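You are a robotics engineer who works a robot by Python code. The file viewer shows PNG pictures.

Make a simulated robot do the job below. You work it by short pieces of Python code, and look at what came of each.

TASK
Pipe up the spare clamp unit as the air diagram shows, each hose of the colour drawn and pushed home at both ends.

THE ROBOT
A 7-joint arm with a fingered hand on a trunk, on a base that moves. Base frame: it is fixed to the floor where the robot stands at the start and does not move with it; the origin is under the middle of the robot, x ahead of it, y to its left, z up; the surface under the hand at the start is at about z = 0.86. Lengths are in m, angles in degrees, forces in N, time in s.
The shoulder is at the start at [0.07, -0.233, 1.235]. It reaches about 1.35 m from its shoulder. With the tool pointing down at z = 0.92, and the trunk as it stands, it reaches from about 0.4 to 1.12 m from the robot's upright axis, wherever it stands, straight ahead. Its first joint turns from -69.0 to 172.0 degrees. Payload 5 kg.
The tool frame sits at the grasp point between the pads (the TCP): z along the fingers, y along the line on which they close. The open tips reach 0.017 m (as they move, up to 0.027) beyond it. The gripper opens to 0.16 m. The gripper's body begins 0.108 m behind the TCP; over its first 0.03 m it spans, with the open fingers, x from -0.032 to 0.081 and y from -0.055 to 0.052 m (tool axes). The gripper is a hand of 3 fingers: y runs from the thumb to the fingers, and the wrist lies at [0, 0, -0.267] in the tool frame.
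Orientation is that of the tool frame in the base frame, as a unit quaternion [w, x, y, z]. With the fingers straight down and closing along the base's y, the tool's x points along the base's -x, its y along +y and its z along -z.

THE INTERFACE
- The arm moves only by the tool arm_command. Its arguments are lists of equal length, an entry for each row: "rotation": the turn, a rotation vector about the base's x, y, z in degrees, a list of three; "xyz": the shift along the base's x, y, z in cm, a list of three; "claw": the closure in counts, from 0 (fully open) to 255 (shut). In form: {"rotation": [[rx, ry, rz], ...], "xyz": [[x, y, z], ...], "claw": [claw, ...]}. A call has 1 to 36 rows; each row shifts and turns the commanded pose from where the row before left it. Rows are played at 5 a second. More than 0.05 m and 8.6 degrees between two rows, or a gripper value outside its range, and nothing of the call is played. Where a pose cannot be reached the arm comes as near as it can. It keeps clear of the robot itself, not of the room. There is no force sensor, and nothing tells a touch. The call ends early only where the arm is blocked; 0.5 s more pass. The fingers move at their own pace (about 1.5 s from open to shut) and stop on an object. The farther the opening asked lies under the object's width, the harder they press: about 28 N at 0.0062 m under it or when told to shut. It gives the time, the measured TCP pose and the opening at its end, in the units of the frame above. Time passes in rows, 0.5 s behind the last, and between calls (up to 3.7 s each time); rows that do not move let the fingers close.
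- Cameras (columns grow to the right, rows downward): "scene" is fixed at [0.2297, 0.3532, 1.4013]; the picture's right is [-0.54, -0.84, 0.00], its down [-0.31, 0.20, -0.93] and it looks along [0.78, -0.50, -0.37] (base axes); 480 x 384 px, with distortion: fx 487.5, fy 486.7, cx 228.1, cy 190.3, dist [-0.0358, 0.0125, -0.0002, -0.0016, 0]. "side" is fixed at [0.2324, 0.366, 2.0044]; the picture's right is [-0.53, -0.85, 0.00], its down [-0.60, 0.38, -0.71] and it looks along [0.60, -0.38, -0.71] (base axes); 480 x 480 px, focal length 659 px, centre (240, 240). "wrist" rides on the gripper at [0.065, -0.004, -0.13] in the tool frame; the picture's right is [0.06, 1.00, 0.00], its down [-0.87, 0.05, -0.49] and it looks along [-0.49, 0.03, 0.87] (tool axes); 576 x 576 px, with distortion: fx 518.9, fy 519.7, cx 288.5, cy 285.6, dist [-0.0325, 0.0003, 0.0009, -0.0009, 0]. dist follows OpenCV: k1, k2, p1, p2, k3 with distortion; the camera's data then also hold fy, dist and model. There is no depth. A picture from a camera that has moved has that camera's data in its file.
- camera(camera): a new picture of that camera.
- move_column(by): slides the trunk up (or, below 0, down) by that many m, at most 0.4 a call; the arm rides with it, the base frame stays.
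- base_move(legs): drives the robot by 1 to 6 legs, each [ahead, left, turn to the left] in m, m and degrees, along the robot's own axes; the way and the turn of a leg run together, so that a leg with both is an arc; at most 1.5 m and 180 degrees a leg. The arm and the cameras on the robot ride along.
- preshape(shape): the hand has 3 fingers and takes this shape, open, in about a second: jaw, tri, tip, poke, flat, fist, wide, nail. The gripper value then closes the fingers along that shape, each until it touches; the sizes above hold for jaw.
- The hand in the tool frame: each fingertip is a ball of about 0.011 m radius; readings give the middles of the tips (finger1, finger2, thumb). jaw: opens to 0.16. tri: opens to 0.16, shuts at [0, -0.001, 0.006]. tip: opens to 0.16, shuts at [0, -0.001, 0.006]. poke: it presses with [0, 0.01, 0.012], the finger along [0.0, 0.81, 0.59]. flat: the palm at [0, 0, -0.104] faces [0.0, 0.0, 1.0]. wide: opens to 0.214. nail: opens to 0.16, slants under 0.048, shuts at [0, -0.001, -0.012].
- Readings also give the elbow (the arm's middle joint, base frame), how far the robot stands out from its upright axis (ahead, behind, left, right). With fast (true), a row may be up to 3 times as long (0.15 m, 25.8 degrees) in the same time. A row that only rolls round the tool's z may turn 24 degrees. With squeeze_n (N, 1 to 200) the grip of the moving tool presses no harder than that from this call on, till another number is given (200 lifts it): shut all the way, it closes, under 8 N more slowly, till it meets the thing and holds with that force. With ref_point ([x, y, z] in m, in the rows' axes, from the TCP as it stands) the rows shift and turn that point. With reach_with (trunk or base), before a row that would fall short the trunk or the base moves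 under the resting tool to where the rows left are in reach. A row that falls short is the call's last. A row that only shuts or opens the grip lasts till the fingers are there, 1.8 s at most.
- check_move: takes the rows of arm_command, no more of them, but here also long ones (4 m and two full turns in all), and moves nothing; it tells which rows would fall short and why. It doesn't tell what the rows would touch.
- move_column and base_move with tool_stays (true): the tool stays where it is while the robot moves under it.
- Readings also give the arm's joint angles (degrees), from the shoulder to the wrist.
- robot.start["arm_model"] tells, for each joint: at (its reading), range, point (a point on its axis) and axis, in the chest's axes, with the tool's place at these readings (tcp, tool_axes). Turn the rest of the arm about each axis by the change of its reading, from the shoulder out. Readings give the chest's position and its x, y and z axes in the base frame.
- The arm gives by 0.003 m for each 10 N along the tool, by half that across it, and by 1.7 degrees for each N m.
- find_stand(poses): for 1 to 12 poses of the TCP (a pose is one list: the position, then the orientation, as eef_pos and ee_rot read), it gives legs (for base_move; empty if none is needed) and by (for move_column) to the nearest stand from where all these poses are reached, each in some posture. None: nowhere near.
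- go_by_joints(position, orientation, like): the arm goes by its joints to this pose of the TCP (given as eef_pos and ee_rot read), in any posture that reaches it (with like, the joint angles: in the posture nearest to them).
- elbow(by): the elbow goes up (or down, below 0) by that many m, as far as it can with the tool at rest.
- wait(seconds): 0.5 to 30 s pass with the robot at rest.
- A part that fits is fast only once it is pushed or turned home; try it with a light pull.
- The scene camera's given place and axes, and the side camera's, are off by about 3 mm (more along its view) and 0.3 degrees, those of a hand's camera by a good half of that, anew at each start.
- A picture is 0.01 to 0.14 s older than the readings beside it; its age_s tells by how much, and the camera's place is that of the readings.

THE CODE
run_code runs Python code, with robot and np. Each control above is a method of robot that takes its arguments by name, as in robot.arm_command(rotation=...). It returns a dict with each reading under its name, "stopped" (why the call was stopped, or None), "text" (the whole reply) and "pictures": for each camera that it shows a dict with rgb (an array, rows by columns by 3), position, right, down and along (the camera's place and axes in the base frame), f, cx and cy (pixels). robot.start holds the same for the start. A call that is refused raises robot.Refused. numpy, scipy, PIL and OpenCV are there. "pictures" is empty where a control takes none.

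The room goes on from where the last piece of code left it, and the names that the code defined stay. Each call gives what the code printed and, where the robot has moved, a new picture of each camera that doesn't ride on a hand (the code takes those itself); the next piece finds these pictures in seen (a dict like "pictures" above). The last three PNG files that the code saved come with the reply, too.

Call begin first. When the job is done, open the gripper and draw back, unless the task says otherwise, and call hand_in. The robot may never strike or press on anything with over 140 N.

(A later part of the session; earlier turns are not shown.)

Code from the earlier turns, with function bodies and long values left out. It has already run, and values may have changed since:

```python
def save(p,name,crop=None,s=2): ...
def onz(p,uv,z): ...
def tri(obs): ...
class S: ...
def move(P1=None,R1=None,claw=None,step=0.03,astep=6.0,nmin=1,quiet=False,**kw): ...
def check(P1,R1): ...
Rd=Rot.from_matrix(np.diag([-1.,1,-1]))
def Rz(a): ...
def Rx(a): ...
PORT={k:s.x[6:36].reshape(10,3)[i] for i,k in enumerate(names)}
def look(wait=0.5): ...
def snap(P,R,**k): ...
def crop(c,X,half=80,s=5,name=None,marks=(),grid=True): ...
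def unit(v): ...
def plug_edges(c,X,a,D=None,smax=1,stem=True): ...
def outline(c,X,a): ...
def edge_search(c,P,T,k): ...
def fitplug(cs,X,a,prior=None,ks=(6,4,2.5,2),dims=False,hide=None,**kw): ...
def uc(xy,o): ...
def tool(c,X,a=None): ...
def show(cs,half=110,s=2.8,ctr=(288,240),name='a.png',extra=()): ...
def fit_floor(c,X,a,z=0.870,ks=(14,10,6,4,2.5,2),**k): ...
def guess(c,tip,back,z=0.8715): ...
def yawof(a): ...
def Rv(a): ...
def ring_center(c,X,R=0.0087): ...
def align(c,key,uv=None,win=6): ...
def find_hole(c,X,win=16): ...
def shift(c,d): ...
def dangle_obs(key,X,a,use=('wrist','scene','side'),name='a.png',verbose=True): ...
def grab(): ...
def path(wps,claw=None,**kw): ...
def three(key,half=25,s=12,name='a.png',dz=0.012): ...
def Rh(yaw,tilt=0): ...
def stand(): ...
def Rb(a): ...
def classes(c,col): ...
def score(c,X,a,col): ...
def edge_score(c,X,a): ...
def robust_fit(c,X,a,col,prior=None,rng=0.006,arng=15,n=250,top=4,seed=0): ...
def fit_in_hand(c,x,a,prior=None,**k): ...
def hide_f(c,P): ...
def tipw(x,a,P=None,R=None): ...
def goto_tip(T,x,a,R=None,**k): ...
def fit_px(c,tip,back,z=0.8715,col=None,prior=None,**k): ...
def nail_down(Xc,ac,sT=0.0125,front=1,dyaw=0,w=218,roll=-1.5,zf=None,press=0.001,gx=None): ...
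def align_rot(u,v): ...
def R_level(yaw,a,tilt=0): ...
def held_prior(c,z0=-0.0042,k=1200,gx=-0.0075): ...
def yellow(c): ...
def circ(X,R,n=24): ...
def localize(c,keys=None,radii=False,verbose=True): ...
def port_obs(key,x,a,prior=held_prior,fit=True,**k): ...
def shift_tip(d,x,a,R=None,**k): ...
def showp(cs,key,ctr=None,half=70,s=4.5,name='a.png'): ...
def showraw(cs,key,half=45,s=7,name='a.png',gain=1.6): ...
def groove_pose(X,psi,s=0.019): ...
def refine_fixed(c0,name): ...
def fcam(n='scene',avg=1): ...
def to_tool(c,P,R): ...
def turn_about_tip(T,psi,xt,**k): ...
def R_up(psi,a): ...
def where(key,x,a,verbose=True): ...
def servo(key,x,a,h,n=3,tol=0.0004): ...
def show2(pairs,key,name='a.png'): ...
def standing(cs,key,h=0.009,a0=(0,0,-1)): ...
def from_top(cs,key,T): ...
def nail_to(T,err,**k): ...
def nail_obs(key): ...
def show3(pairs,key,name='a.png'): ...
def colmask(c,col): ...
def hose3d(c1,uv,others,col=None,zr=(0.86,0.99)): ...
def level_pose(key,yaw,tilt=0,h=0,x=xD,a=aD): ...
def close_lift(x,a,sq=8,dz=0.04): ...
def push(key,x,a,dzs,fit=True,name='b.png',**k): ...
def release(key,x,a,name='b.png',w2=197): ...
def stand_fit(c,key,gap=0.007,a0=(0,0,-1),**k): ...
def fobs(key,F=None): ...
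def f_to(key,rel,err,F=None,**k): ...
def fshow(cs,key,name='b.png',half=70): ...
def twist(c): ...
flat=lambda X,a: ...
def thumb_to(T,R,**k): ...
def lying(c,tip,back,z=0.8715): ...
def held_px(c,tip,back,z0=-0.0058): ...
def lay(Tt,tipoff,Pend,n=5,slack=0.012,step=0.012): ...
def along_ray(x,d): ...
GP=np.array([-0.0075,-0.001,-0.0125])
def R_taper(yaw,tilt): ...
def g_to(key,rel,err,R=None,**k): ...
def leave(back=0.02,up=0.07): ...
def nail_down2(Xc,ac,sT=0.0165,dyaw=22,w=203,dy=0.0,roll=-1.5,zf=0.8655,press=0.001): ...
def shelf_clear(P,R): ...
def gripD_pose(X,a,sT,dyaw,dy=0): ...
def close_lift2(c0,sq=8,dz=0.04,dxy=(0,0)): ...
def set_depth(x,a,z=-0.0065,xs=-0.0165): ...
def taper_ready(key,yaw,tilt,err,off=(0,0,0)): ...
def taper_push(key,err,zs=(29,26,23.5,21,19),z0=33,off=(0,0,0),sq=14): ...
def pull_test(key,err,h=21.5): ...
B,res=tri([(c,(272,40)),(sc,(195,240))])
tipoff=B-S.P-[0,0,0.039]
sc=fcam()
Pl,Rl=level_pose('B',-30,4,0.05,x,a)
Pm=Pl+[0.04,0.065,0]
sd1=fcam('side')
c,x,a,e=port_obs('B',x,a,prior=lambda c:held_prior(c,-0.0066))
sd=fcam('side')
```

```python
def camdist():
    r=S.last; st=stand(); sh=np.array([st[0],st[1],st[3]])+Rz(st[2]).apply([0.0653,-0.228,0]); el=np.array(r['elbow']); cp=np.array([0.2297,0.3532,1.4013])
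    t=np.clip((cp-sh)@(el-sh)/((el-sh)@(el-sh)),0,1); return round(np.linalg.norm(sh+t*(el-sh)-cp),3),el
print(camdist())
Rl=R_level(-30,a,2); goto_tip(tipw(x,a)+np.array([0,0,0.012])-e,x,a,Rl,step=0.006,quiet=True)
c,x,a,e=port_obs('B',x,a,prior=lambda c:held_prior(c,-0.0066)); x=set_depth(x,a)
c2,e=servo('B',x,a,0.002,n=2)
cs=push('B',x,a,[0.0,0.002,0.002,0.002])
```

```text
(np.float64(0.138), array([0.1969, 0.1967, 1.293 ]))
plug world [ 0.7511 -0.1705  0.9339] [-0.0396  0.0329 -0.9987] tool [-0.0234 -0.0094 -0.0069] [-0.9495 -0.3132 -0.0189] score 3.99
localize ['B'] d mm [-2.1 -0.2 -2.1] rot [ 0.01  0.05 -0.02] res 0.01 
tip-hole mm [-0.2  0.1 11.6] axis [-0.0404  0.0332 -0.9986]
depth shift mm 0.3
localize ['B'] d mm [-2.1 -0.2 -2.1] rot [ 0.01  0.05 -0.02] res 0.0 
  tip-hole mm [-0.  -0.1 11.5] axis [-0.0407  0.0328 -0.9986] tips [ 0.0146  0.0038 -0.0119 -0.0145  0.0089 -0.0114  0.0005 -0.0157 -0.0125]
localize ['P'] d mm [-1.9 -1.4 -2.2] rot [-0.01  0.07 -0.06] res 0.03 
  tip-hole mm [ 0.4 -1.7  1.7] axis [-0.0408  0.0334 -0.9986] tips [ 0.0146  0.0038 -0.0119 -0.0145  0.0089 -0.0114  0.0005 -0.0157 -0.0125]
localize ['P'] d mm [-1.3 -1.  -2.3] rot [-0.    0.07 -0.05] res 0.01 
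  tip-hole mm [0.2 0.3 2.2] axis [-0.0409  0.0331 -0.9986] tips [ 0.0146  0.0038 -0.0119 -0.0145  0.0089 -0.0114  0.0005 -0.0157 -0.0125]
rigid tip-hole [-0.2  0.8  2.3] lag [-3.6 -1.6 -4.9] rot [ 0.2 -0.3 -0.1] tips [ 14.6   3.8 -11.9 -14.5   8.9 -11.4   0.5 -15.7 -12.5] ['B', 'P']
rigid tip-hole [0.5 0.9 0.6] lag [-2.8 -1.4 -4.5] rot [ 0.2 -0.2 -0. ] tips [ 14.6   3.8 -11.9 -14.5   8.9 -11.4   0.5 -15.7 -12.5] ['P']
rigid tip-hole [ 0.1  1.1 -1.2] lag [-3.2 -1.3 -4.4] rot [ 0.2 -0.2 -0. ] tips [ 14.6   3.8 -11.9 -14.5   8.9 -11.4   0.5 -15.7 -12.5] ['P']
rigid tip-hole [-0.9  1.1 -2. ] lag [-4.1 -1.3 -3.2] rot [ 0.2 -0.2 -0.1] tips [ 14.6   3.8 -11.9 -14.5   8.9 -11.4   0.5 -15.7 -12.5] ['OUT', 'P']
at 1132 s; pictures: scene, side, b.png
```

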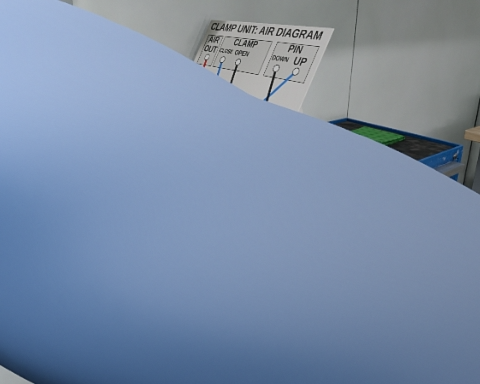

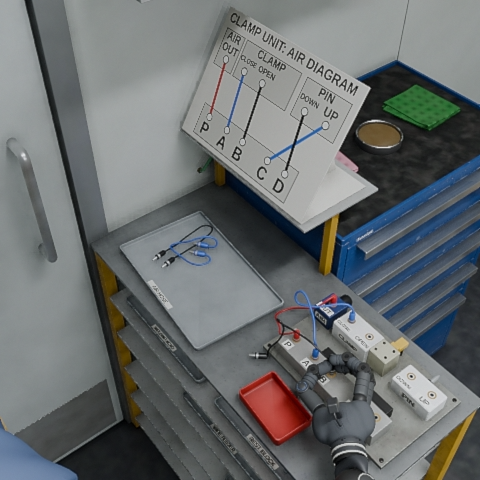

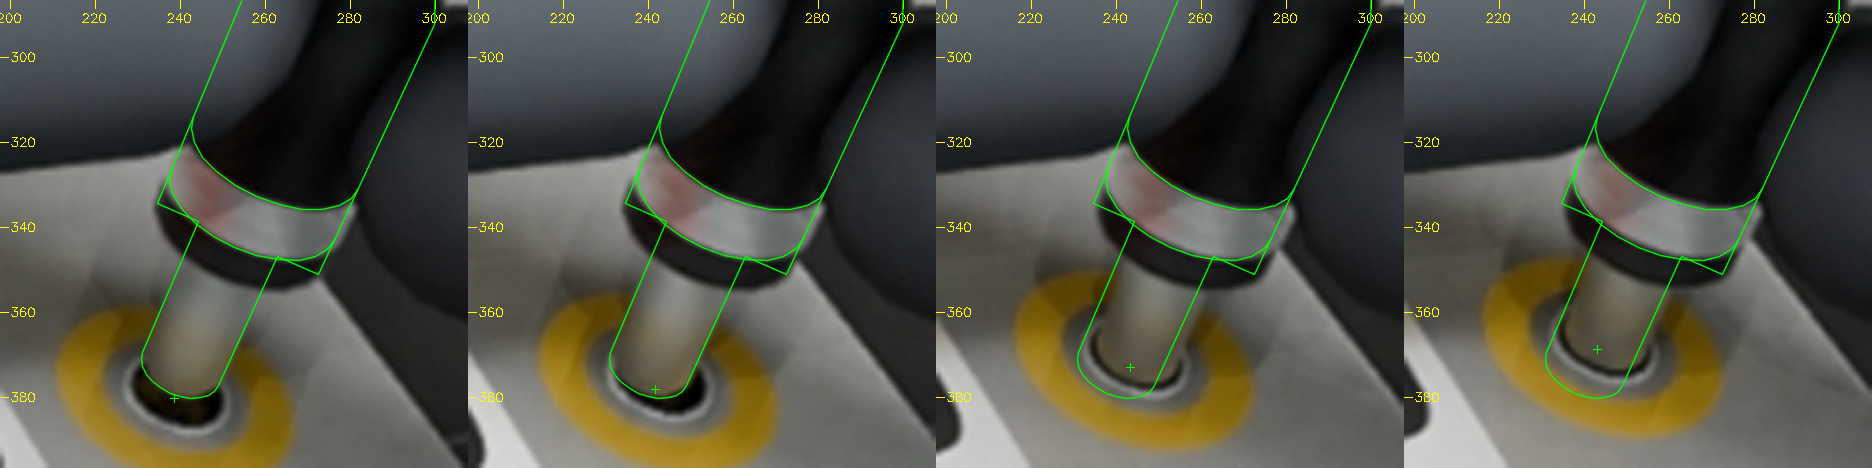

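```python
cs=push('B',x,a,[[0.0003,-0.0006,-0.002],0.0025],name='c.png')
cs=release('B',x,a,name='a.png')
err=taper_ready('B',-30,4,cs[1]['P']-S.P)
```

```text
rigid tip-hole [-0.6  0.2 -3.7] lag [-4.2 -1.6 -2.8] rot [ 0.2 -0.2 -0. ] tips [ 14.6   3.8 -11.9 -14.5   8.9 -11.4   0.5 -15.7 -12.5] ['OUT', 'P']
rigid tip-hole [-0.8  0.3 -5.6] lag [-4.4 -1.4 -2.2] rot [ 0.1 -0.2 -0. ] tips [ 14.6   3.8 -11.9 -14.5   8.9 -11.4   0.5 -15.7 -12.5] ['OUT', 'P']
[ 15.   18.  -11.5 -15.3  17.7 -12.1   0.  -19.2 -13.1]
[ 15.4  28.5 -11.  -14.6  28.7 -12.    0.2 -30.3 -13.1]
pad rel port [ 0.1  0.2 38.3] lag [-3.5 -2.  -4.6] f2 [-14.6  28.7 -12. ] ['CLOSE', 'OUT', 'P']
pad rel port [-1.   0.6 34.7] lag [-4.5 -1.5 -3.4] f2 [-15.6  20.6 -12.2] ['OUT', 'P']
at 1147 s; pictures: scene, side, c.png, a.png, b.png
```

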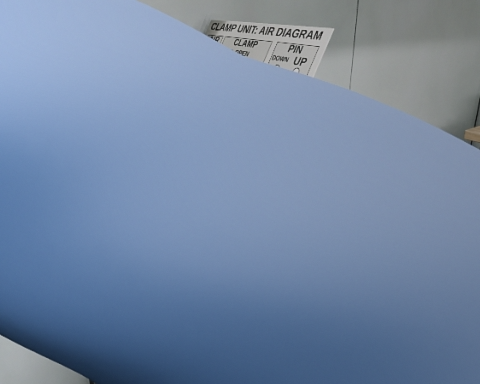

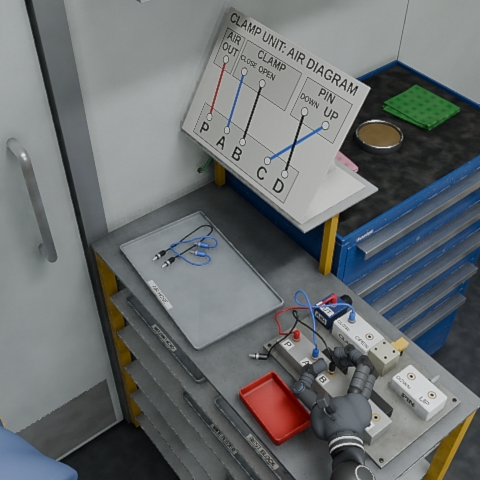

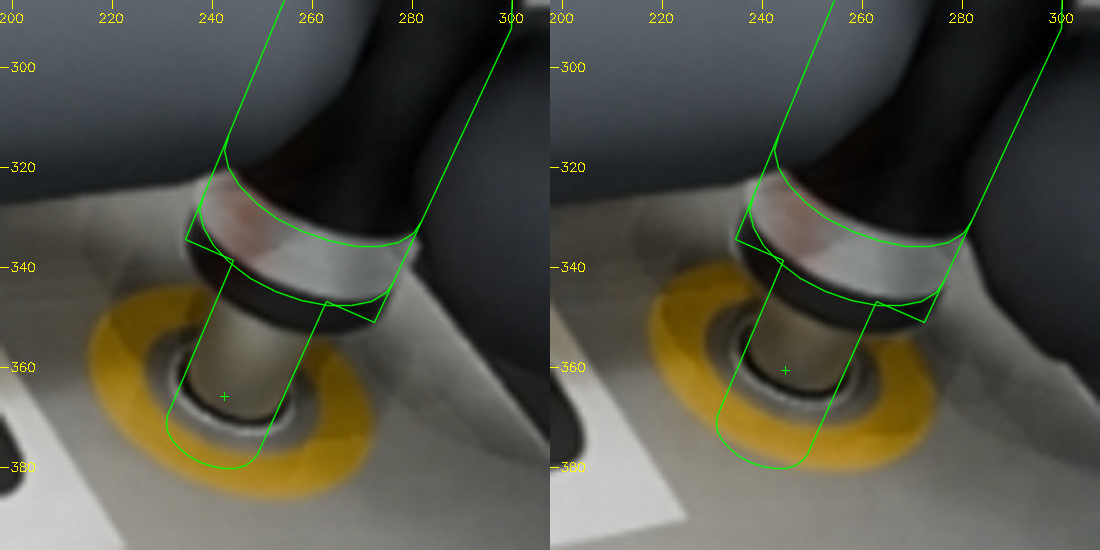

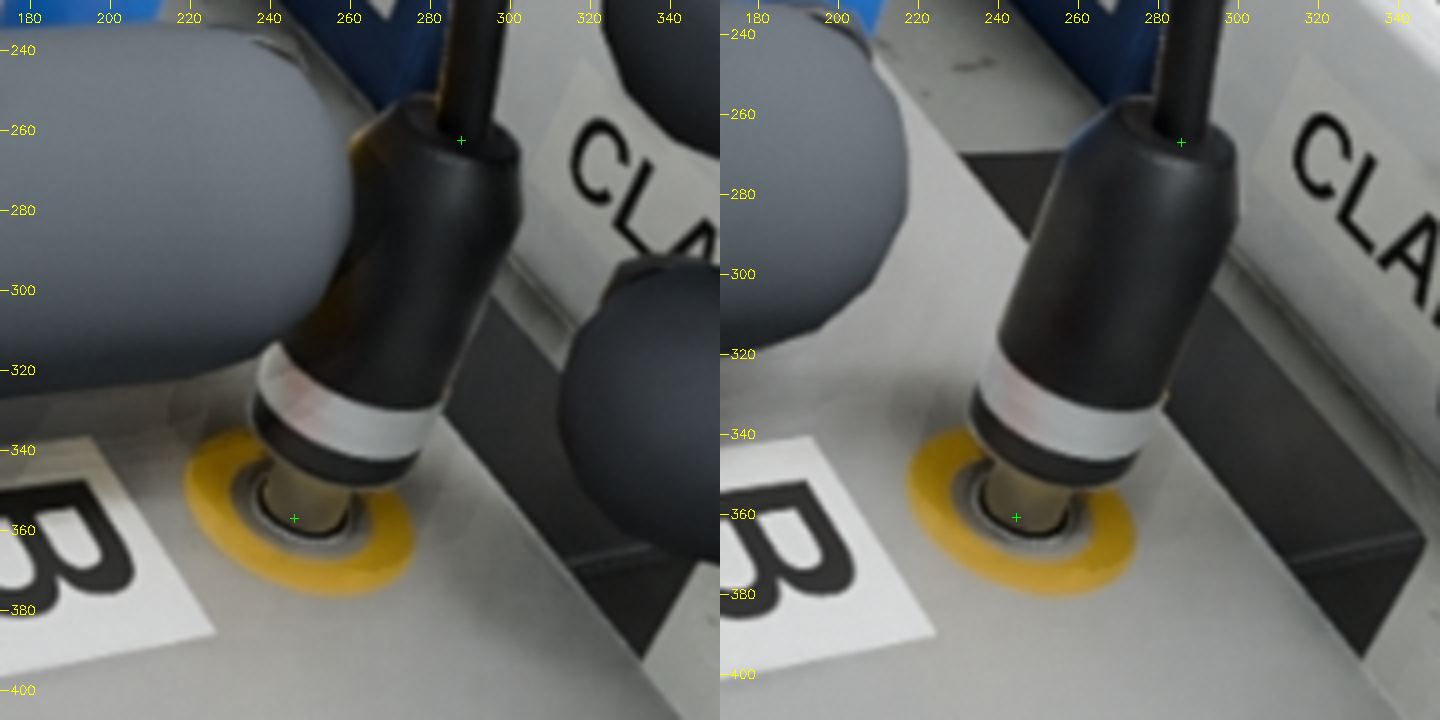

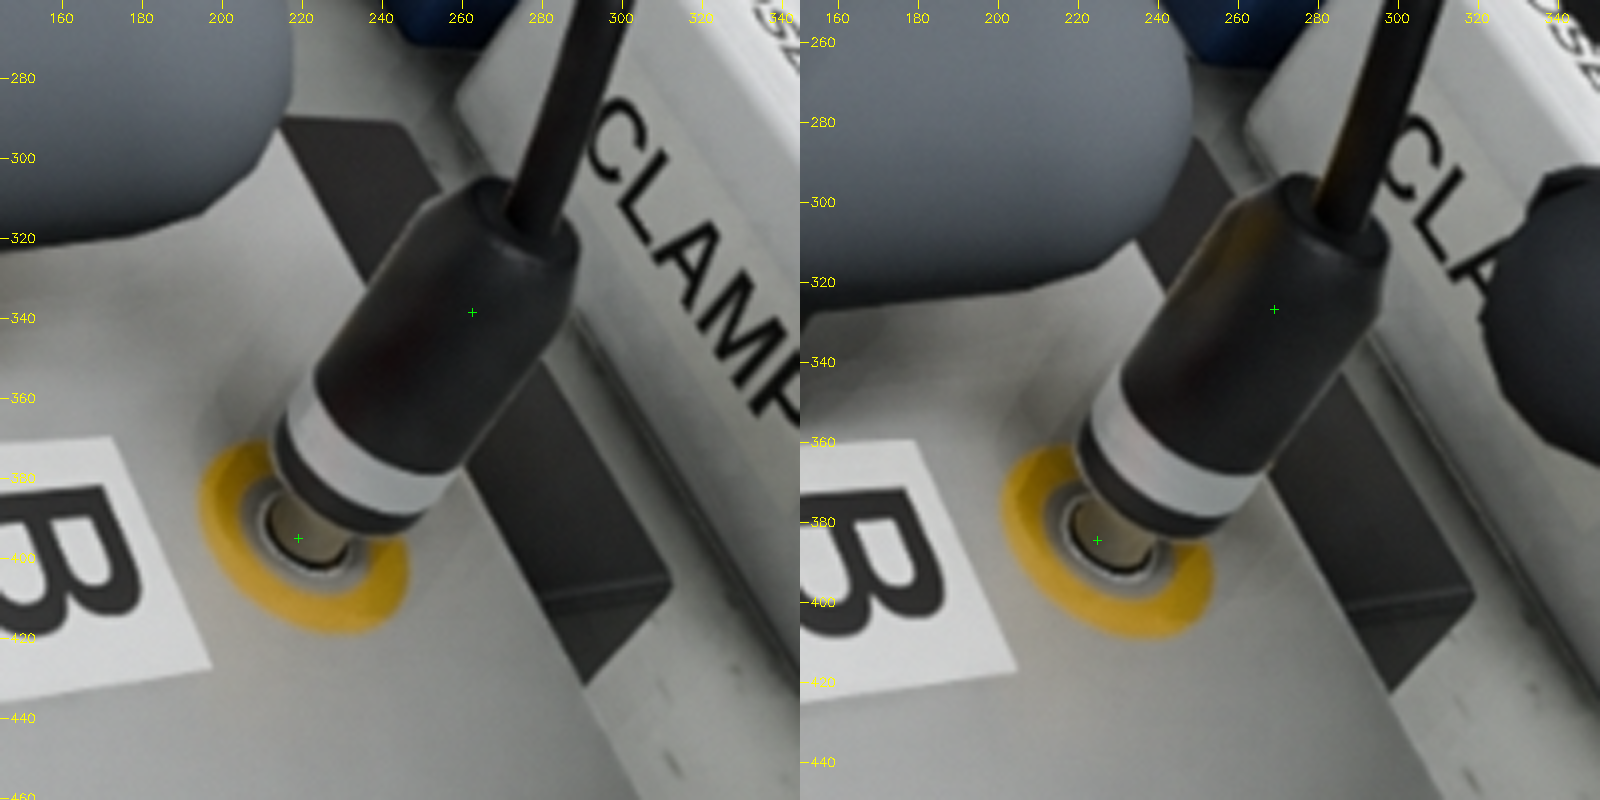

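```python
YT=[0.15,0.2]
def yellow(c):
    if 'yl' not in c:
        im=np.asarray(c['rgb']).astype(np.float32); r,g,b=im[...,0],im[...,1],im[...,2]
        v=(np.minimum(r,g*1.25)-b)/(r+20); lo=YT[0]*np.clip((235-r)/40,0,1)
        c['yl']=np.clip((v-lo)/(0.12+lo*0.5),0,1)*(g>0.55*r)
    return c['yl']
c=fobs('B',GP); err=(err+2*(c['P']-S.P))/3; print(err)
cs=taper_push('B',err)
```

```text
pad rel port [-0.6  1.  33.9] lag [-4.2 -1.1 -4.1] f2 [-15.6  20.6 -12.2] ['B', 'OUT', 'P']
[-0.0041 -0.0013 -0.0041]
pad rel port [-0.2  0.3 32.4] lag [-4.4 -1.2 -4.6] f2 [-14.3  11.3 -12.4] ['B', 'OUT', 'P']
pad rel port [ 0.1  0.3 31.1] lag [-4.1 -1.2 -1.9] f2 [-14.9  10.3 -10.8] ['B', 'OUT', 'P']
pad rel port [ 0.8 -0.2 29.8] lag [-3.4 -1.6 -0.2] f2 [-15.5  12.3 -11. ] ['B', 'P']
pad rel port [ 0.4  0.2 26.4] lag [-3.8 -1.2 -1.1] f2 [-15.5  12.3 -11. ] ['B', 'OUT', 'P']
pad rel port [ 0.4  0.  24.2] lag [-3.8 -1.4 -0.8] f2 [-15.5  12.3 -11. ] ['B', 'OUT', 'P']
pad rel port [ 0.7 -0.  23.6] lag [-3.5 -1.4  0.5] f2 [-15.5  12.3 -11. ] ['B', 'OUT', 'P']
at 1158 s; pictures: scene, side, b.png
```

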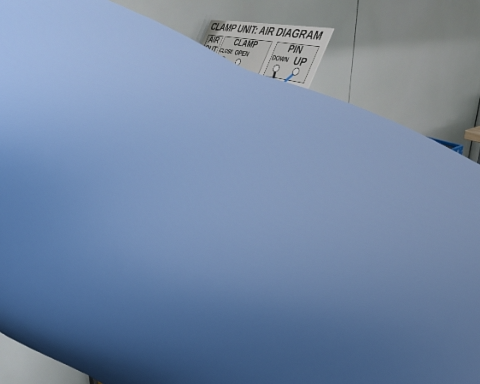

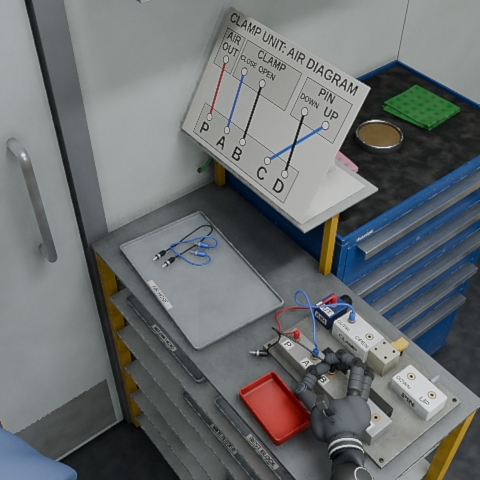

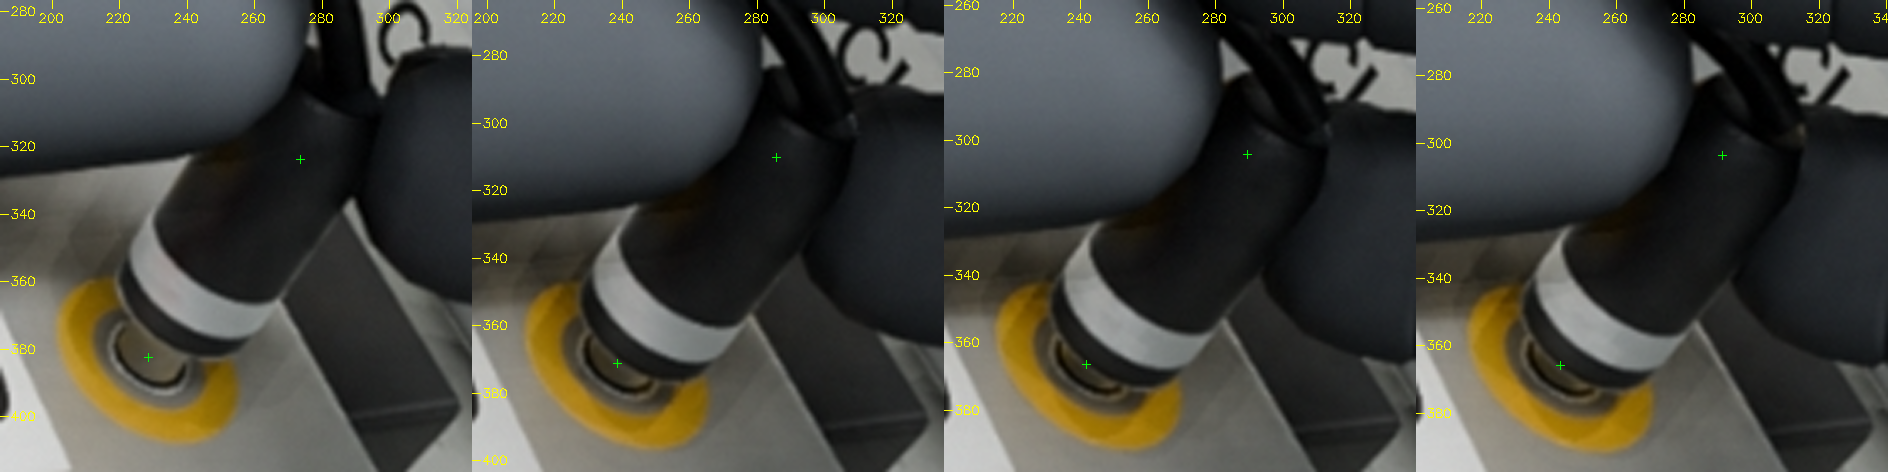

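```python
g_to('B',[0,0,23],err,step=0.002); move(claw=224,quiet=True); robot.wait(seconds=1)
g_to('B',[0,0,34.5],err,step=0.003); c1=fobs('B',GP); 
try: stand_fit(c1,'B',0.006)
except Exception as ex: print(ex)
move(claw=255,quiet=True,squeeze_n=20); robot.wait(seconds=1.2); c2=fobs('B',GP); print(c2['tips'].ravel())
g_to('B',[0,0,30],err,step=0.0015); c3=fobs('B',GP); print(c3['tips'].ravel())
fshow([c1,c2,c3],'B',half=80)
```

```text
pad rel port [-0.2  0.2 34.4] lag [-4.4 -1.3 -4.1] f2 [-15.8  20.4 -12. ] ['B', 'OUT', 'P']
B gap mm 4.7 top rel [-1.4  1.4 30.7] lean 3.6 score 4.17
pad rel port [ 0.   0.2 34.7] lag [-4.2 -1.3 -3.9] f2 [-15.    8.5 -12.3] ['B', 'OUT', 'P']
[ 0.0158  0.0055 -0.0124 -0.015   0.0085 -0.0123  0.0002 -0.0099 -0.0141]
pad rel port [ 0.4 -0.7 32.1] lag [-3.8 -2.1 -2. ] f2 [-14.9   8.9 -11.8] ['B', 'OUT', 'P']
[ 0.0152  0.0041 -0.0133 -0.0149  0.0089 -0.0118  0.0002 -0.0099 -0.0141]
at 1167 s; pictures: scene, side, b.png
```

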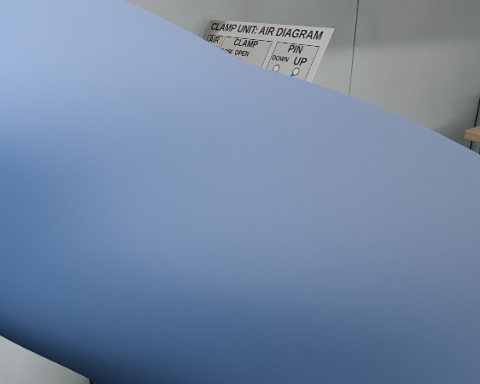

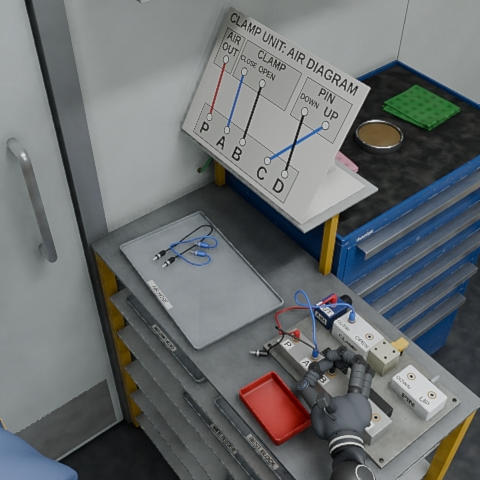

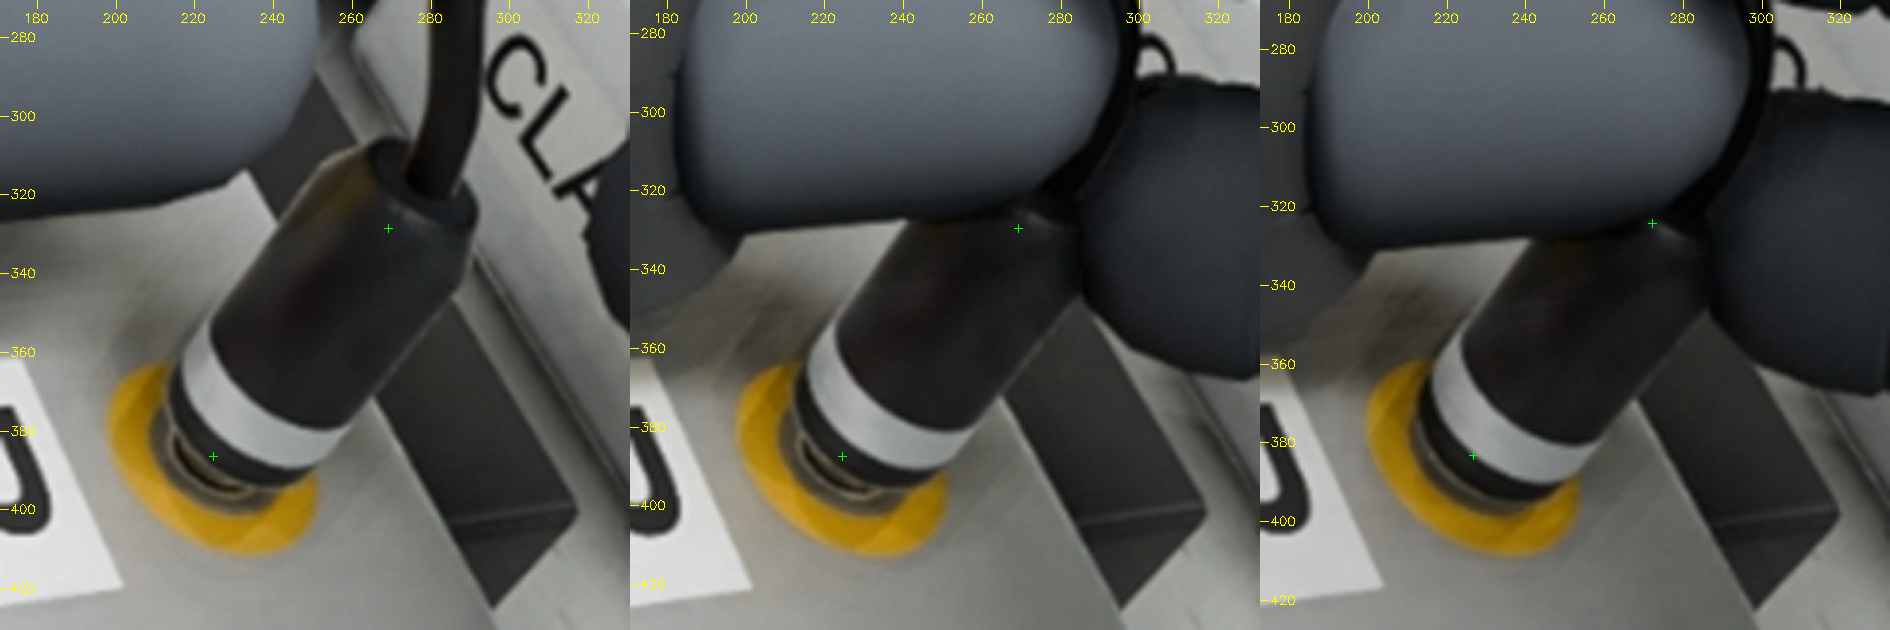

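```python
cs=[]
for z in (27.5,25,23):
    g_to('B',[0,0,z],err,step=0.0015); cs.append(fobs('B',GP))
fshow(cs,'B',half=80)
```

```text
pad rel port [ 0.2 -0.6 29.9] lag [-4.  -2.  -1.7] f2 [-14.9   8.9 -11.8] ['B', 'OUT', 'P']
pad rel port [ 0.5 -0.4 29.1] lag [-3.7 -1.8  0.1] f2 [-15.2  10.3 -12.7] ['B', 'OUT', 'P']
pad rel port [ 0.5 -0.2 29. ] lag [-3.6 -1.6  1.9] f2 [-15.2  10.3 -12.7] ['B', 'OUT', 'P']
at 1171 s; pictures: scene, side, b.png
```

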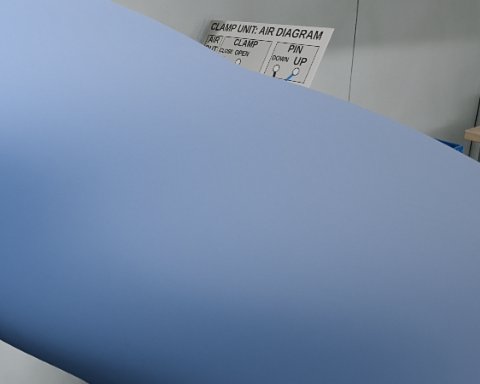

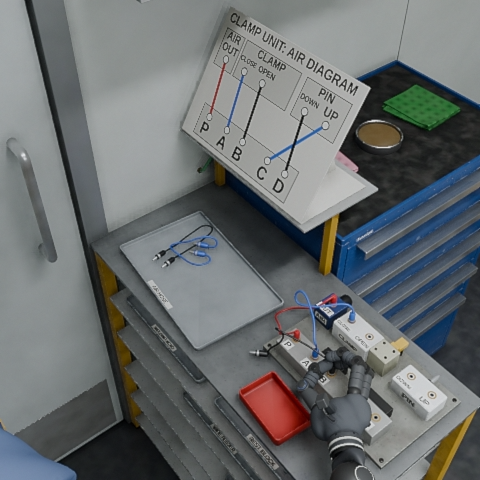

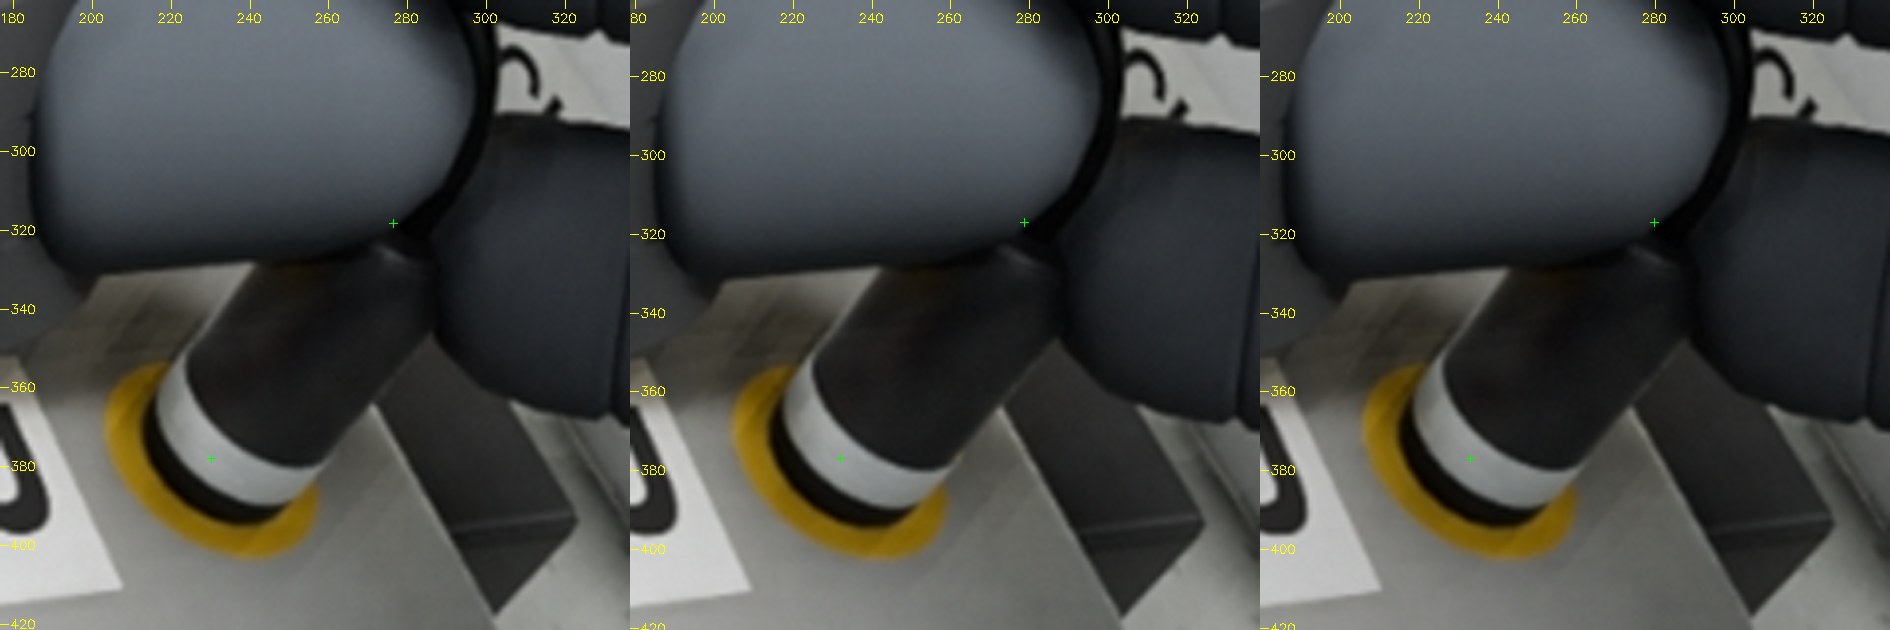

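```python
def pull_test(key,err,h=22.0,top=29,lift=4):
    g_to(key,[0,0,top],err,step=0.003)
    move(claw=226,quiet=True); robot.wait(seconds=1)
    g_to(key,[0,0,h],err,step=0.003)
    move(claw=247,quiet=True,squeeze_n=8); robot.wait(seconds=1.2); c1=fobs(key,GP)
    g_to(key,[0,0,h+lift],err,step=0.001); c2=fobs(key,GP)
    g_to(key,[0,0,h+1],err,step=0.002)
    move(claw=226,quiet=True); robot.wait(seconds=0.8)
    g_to(key,[0,0,32],err,claw=200,step=0.004); robot.wait(seconds=0.8); c3=fobs(key,GP); stand_fit(c3,key,0.0005)
    fshow([c1,c2,c3],key,half=80)
pull_test('B',err)
leave(back=0.035,up=0.10); print(camdist())
move([0.85,-0.05,1.09],Rz(-80)*Rd,step=0.02,claw=120,quiet=True)
move([0.88,-0.05,1.06],Rz(0)*Rd,quiet=True)
c1=snap([0.87,-0.05,1.04],Rz(0)*Rd,quiet=True); sc=fcam()
save(np.hstack([crop(c1,(288,288),288,1.6667),crop(sc,(260,270),80,6)]),'a.png',s=1)
```

```text
pad rel port [ 0.4  0.8 23.3] lag [-3.8 -0.6 -2.7] f2 [-14.6  13.9 -11. ] ['B', 'OUT', 'P']
pad rel port [-0.3  0.7 25.5] lag [-4.5 -0.8 -4.5] f2 [-14.5  12.9 -11.1] ['B', 'OUT', 'P']
pad rel port [-0.3  0.6 32.2] lag [-4.5 -0.8 -3.8] f2 [-14.8  27.9 -12.8] ['B', 'CLOSE', 'OUT', 'P']
B gap mm -0.3 top rel [-0.6  0.9 25.7] lean 2.0 score 4.22
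(np.float64(0.072), array([0.1568, 0.2476, 1.3493]))
at 1199 s; pictures: scene, side, b.png, a.png
```

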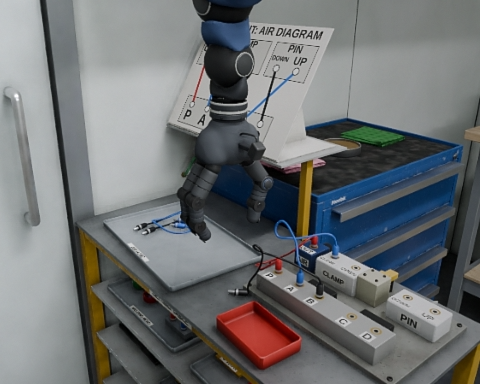

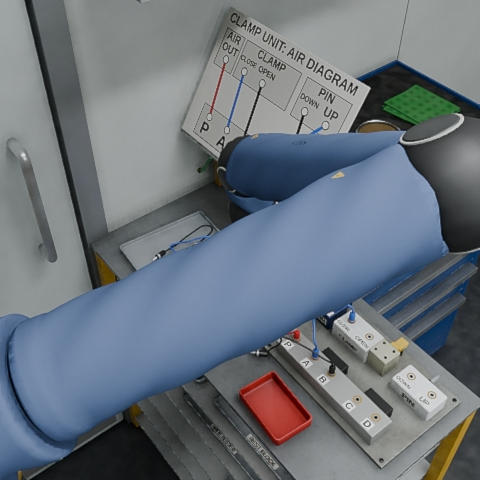

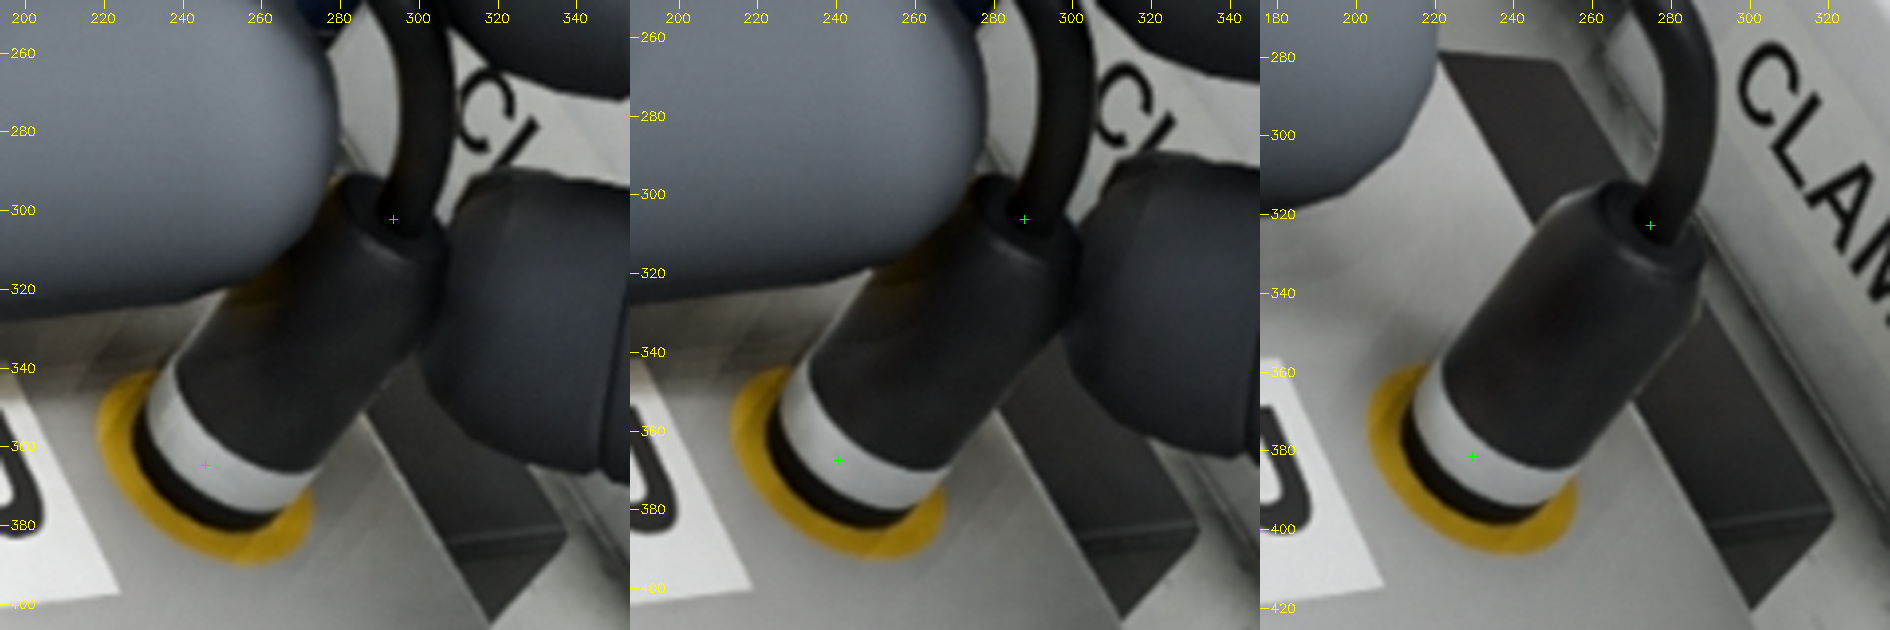

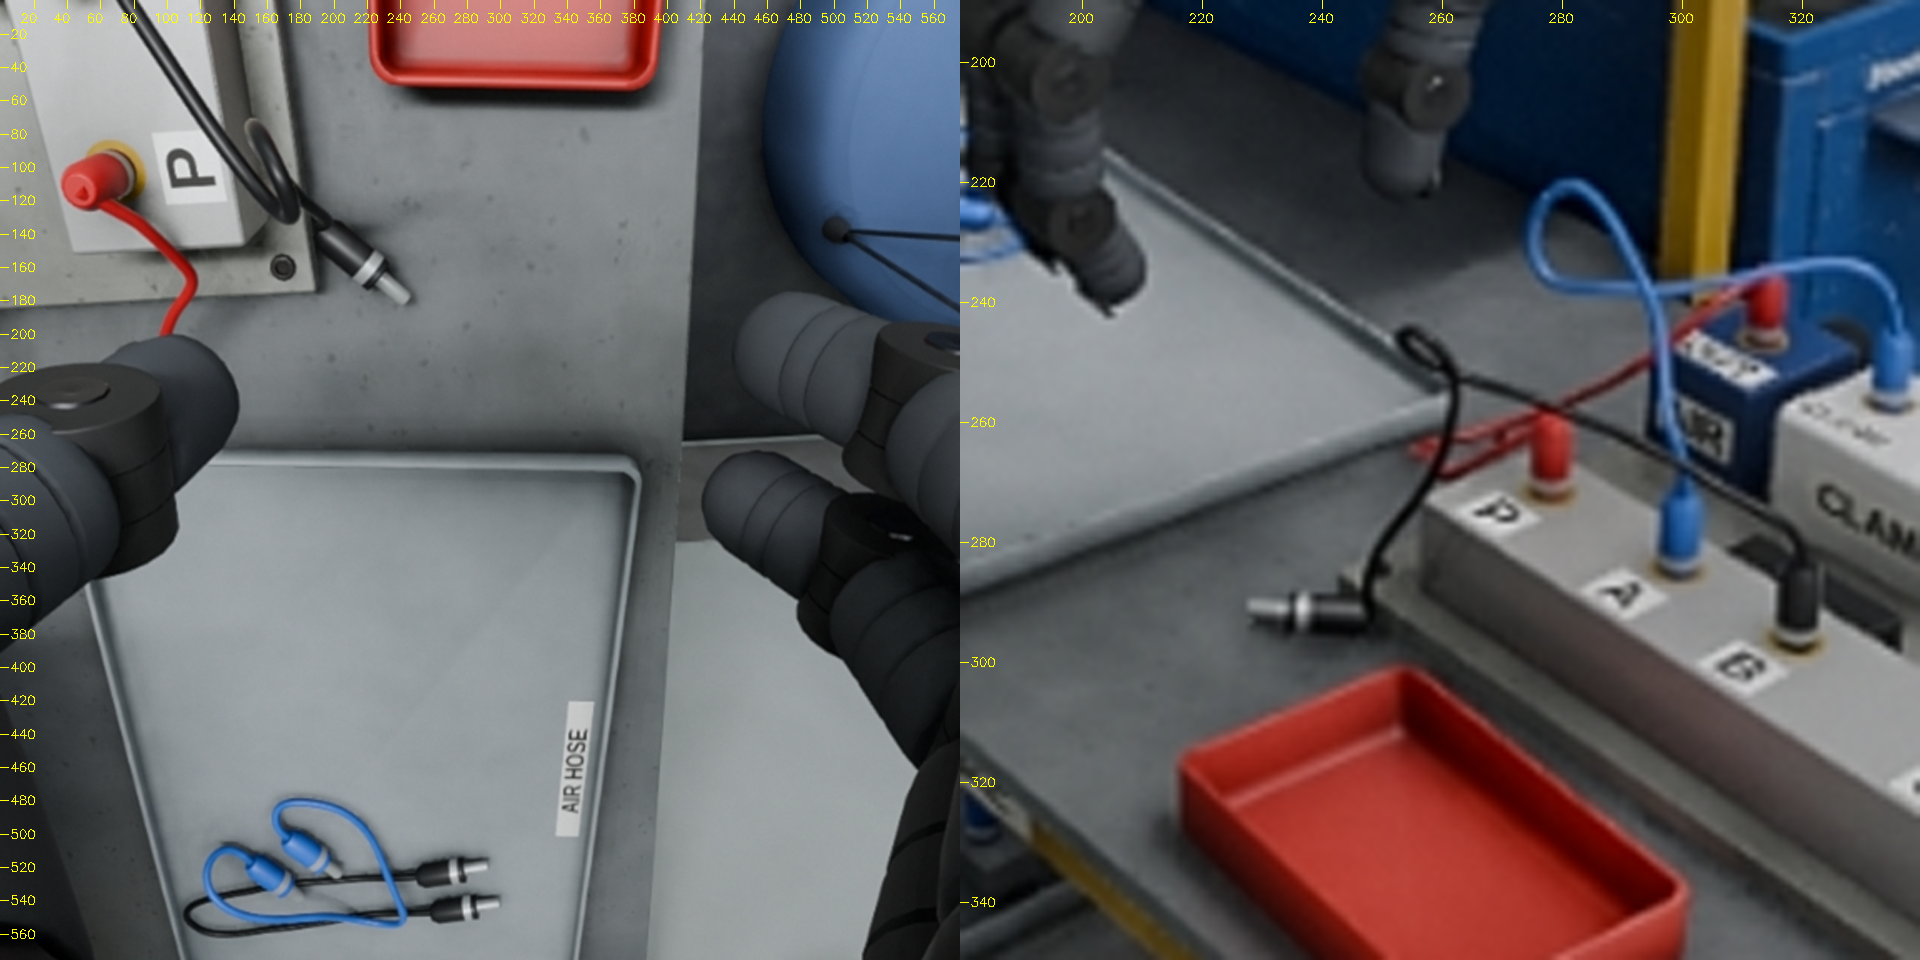

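```python
c2=snap([0.86,-0.07,1.02],Rz(45)*Rd,quiet=True); c2=localize(c2); c1=localize(c1); sc=fcam(avg=2)
X,a=lying(c1,(244,181),(197,138),z=0.8665); print(X,a,X-0.026*a)
save(np.hstack([crop(c2,(288,200),200,2.4),crop(sc,(260,270),40,12,marks=outline(sc,X,a))]),'a.png',s=1)
```

```text
no ring seen
localize ['P'] d mm [-2.1 -0.1 -0.2] rot [-0.    0.07 -0.02] res 0.02 
plug [ 0.8915 -0.0878  0.8666] [ 0.6342  0.7732 -0.002 ] yaw 50.6 score 4.53
[ 0.8915 -0.0878  0.8665] [0.6342 0.7732 0.    ] [ 0.875  -0.108   0.8665]
at 1201 s; pictures: scene, side, a.png
```

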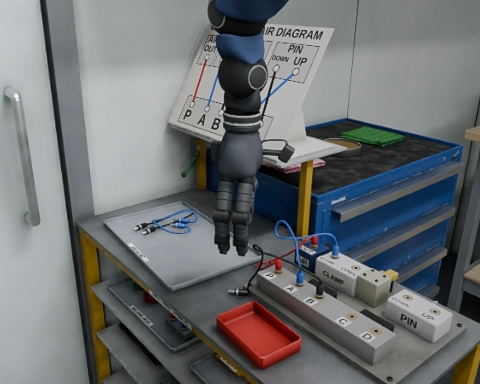

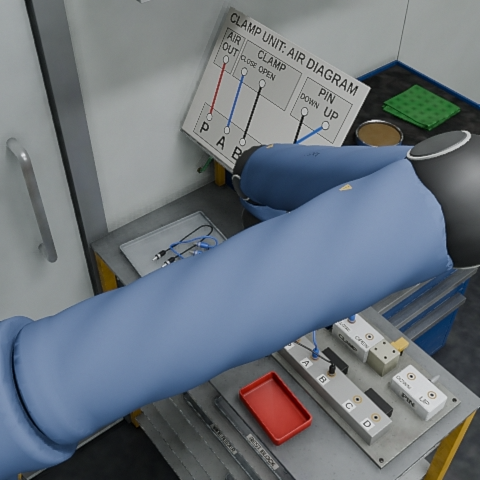

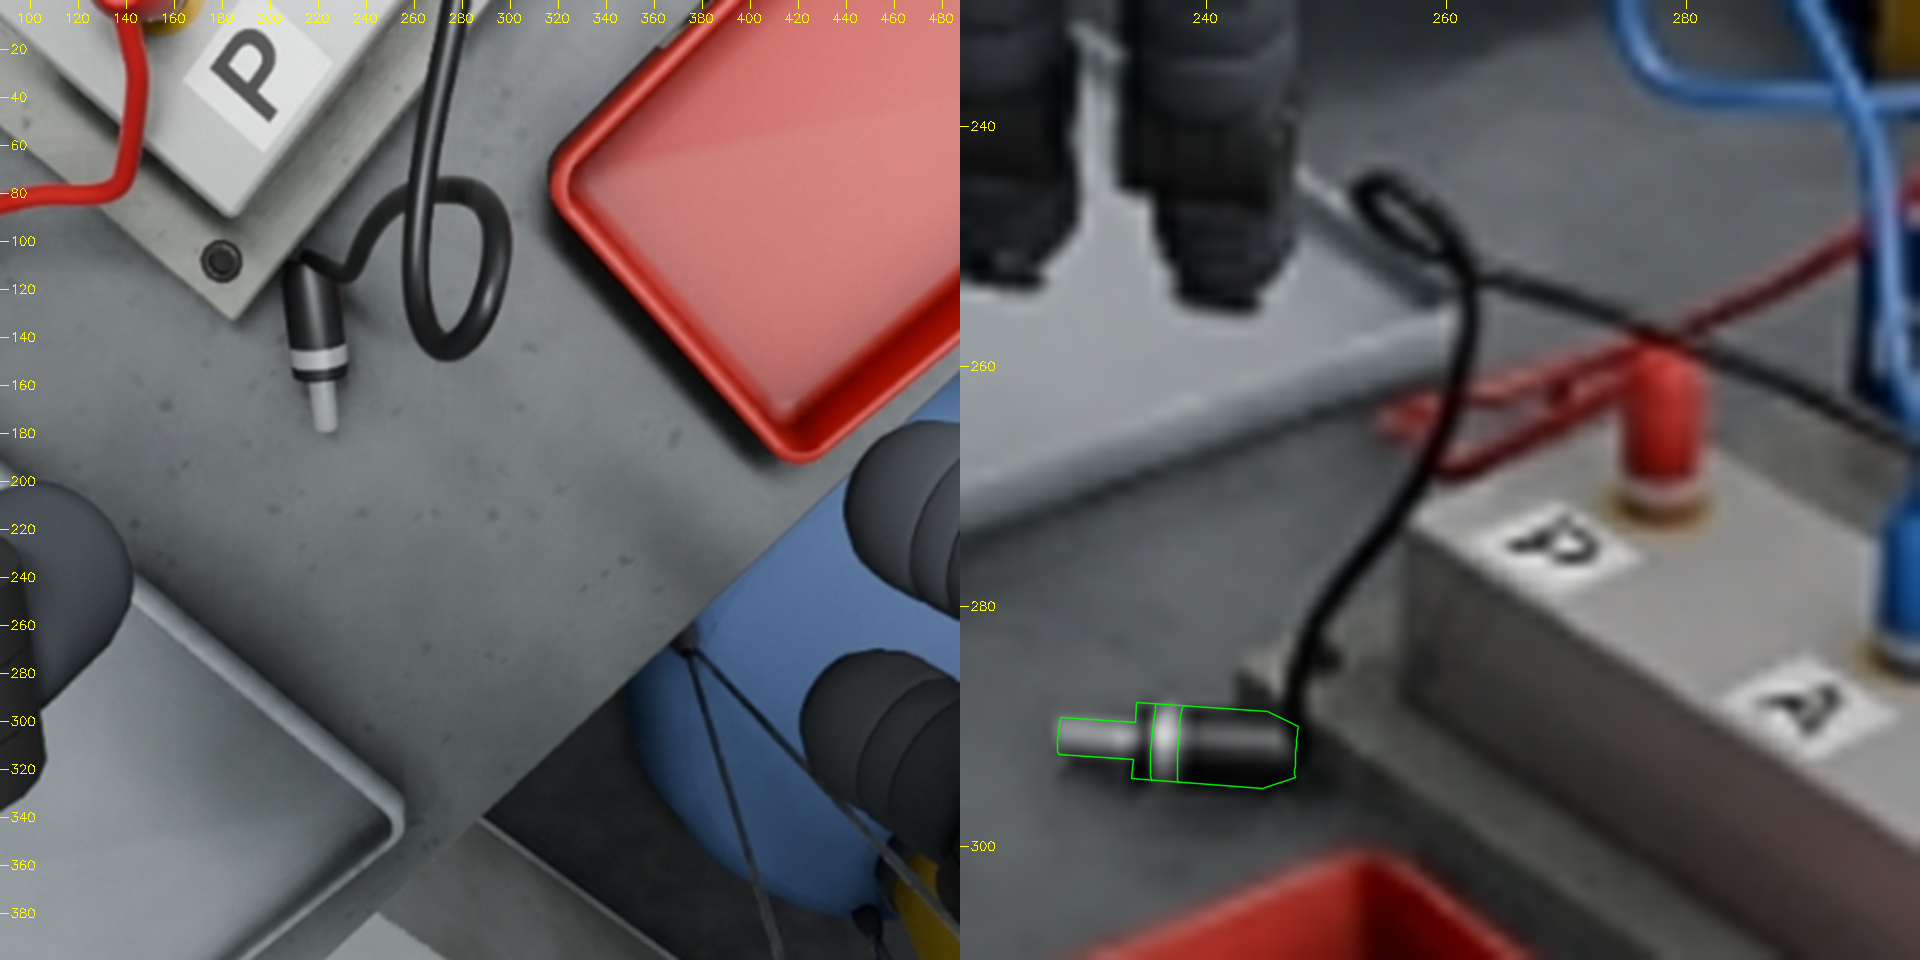

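```python
print('plate corner',onz(c1,(189,174),0.869),onz(c2,(184,134),0.869),'edge',onz(c1,(172,60),0.869))
print('scrap',onz(c1,(223,35),0.885),onz(c1,(240,50),0.885),onz(c1,(380,53),0.885))
print('tray',onz(c1,(150,273),0.874),onz(c1,(370,275),0.874),'table edge',onz(c1,(418,100),0.8605),onz(c1,(408,260),0.8605))
for uv in [(228,115),(240,95),(262,80),(290,82),(297,110),(275,146),(259,120),(265,60),(275,10)]:
    print(uv,*hose3d(c2,uv,[c1,sc],zr=(0.87,0.99)))
Xb,ab=lying(c2,(223,179),(214,107),z=0.8665); print(Xb,ab)
```

```text
plate corner [ 0.8966 -0.1102  0.869 ] [ 0.8992 -0.1092  0.869 ] edge [ 0.8342 -0.1169  0.869 ]
scrap [ 0.8197 -0.0879  0.885 ] [ 0.8261 -0.0794  0.885 ] [ 0.8237 -0.0091  0.885 ]
tray [ 0.9615 -0.137   0.874 ] [0.9558 0.0043 0.874 ] table edge [0.8491 0.0201 0.8605] [0.9504 0.0309 0.8605]
(228, 115) [ 0.8748 -0.1006  0.87  ] 1.3747252821922302
(240, 95) [ 0.8545 -0.1056  0.9165] 1.348130226135254
(262, 80) [ 0.841  -0.1073  0.946 ] 0.9610731601715088
(290, 82) [ 0.8309 -0.102   0.9745] 1.2208002209663391
(297, 110) [ 0.8338 -0.097   0.981 ] 1.0022240579128265
(275, 146) [ 0.8476 -0.0905  0.971 ] 1.0179566405713558
(259, 120) [ 0.8452 -0.0997  0.976 ] 1.228867918252945
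(265, 60) [ 0.8396 -0.1087  0.8955] 1.3288220167160034
(275, 10) [ 0.8228 -0.1205  0.8875] 0.7935161831251207
plug [ 0.8938 -0.0871  0.8665] [ 0.6272  0.7787 -0.0171] yaw 51.1 score 4.74
[ 0.8939 -0.0871  0.8665] [0.6273 0.7788 0.    ]
at 1201 s; pictures: none, as the robot has not moved
```

```python
X=(X+Xb)/2; a=unit(a+ab); zf=0.8605
move(claw=223,quiet=True); robot.wait(seconds=1)
R=Rz(yawof(a)+2)*Rd*Rx(-1.5); G=X-0.001*a-R.apply([0,-0.001,0]); print(G,shelf_clear(G,R))
move([G[0]+0.025*a[0],G[1]+0.025*a[1],1.0],R,quiet=True)
move([G[0]+0.025*a[0],G[1]+0.025*a[1],zf+0.03],step=0.012,quiet=True)
c=snap([G[0],G[1],zf+0.02],R,step=0.006); sc=fcam()
x,a0=fit_in_hand(c,*tool(c,X,a),rng=0.004,arng=8,prior=lambda X,a:[(X[2]-0.8665)*500,a[2]*10])
save(np.hstack([crop(c,(288,240),200,2.2,marks=outline(c,*c['fit'])),crop(sc,(250,260),55,8)]),'b.png',s=1)
```

```text
[ 0.8913 -0.0876  0.8665] 9
 t 1209.8 P [ 0.8898 -0.09    0.8794] err mm [-1.5 -2.4 -1.1] rot err [ 0.3 -0.1 -0.6] w 0.0207 stop None q [97.5, 19.3, -126.1, 106.5, -57.1, -1.3, -52.8]
plug world [ 0.8931 -0.0873  0.8668] [ 0.6259  0.7791 -0.0366] tool [-0.0034 -0.0021  0.013 ] [-0.9989 -0.0248  0.0388] score 4.62
at 1210 s; pictures: scene, side, b.png
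```

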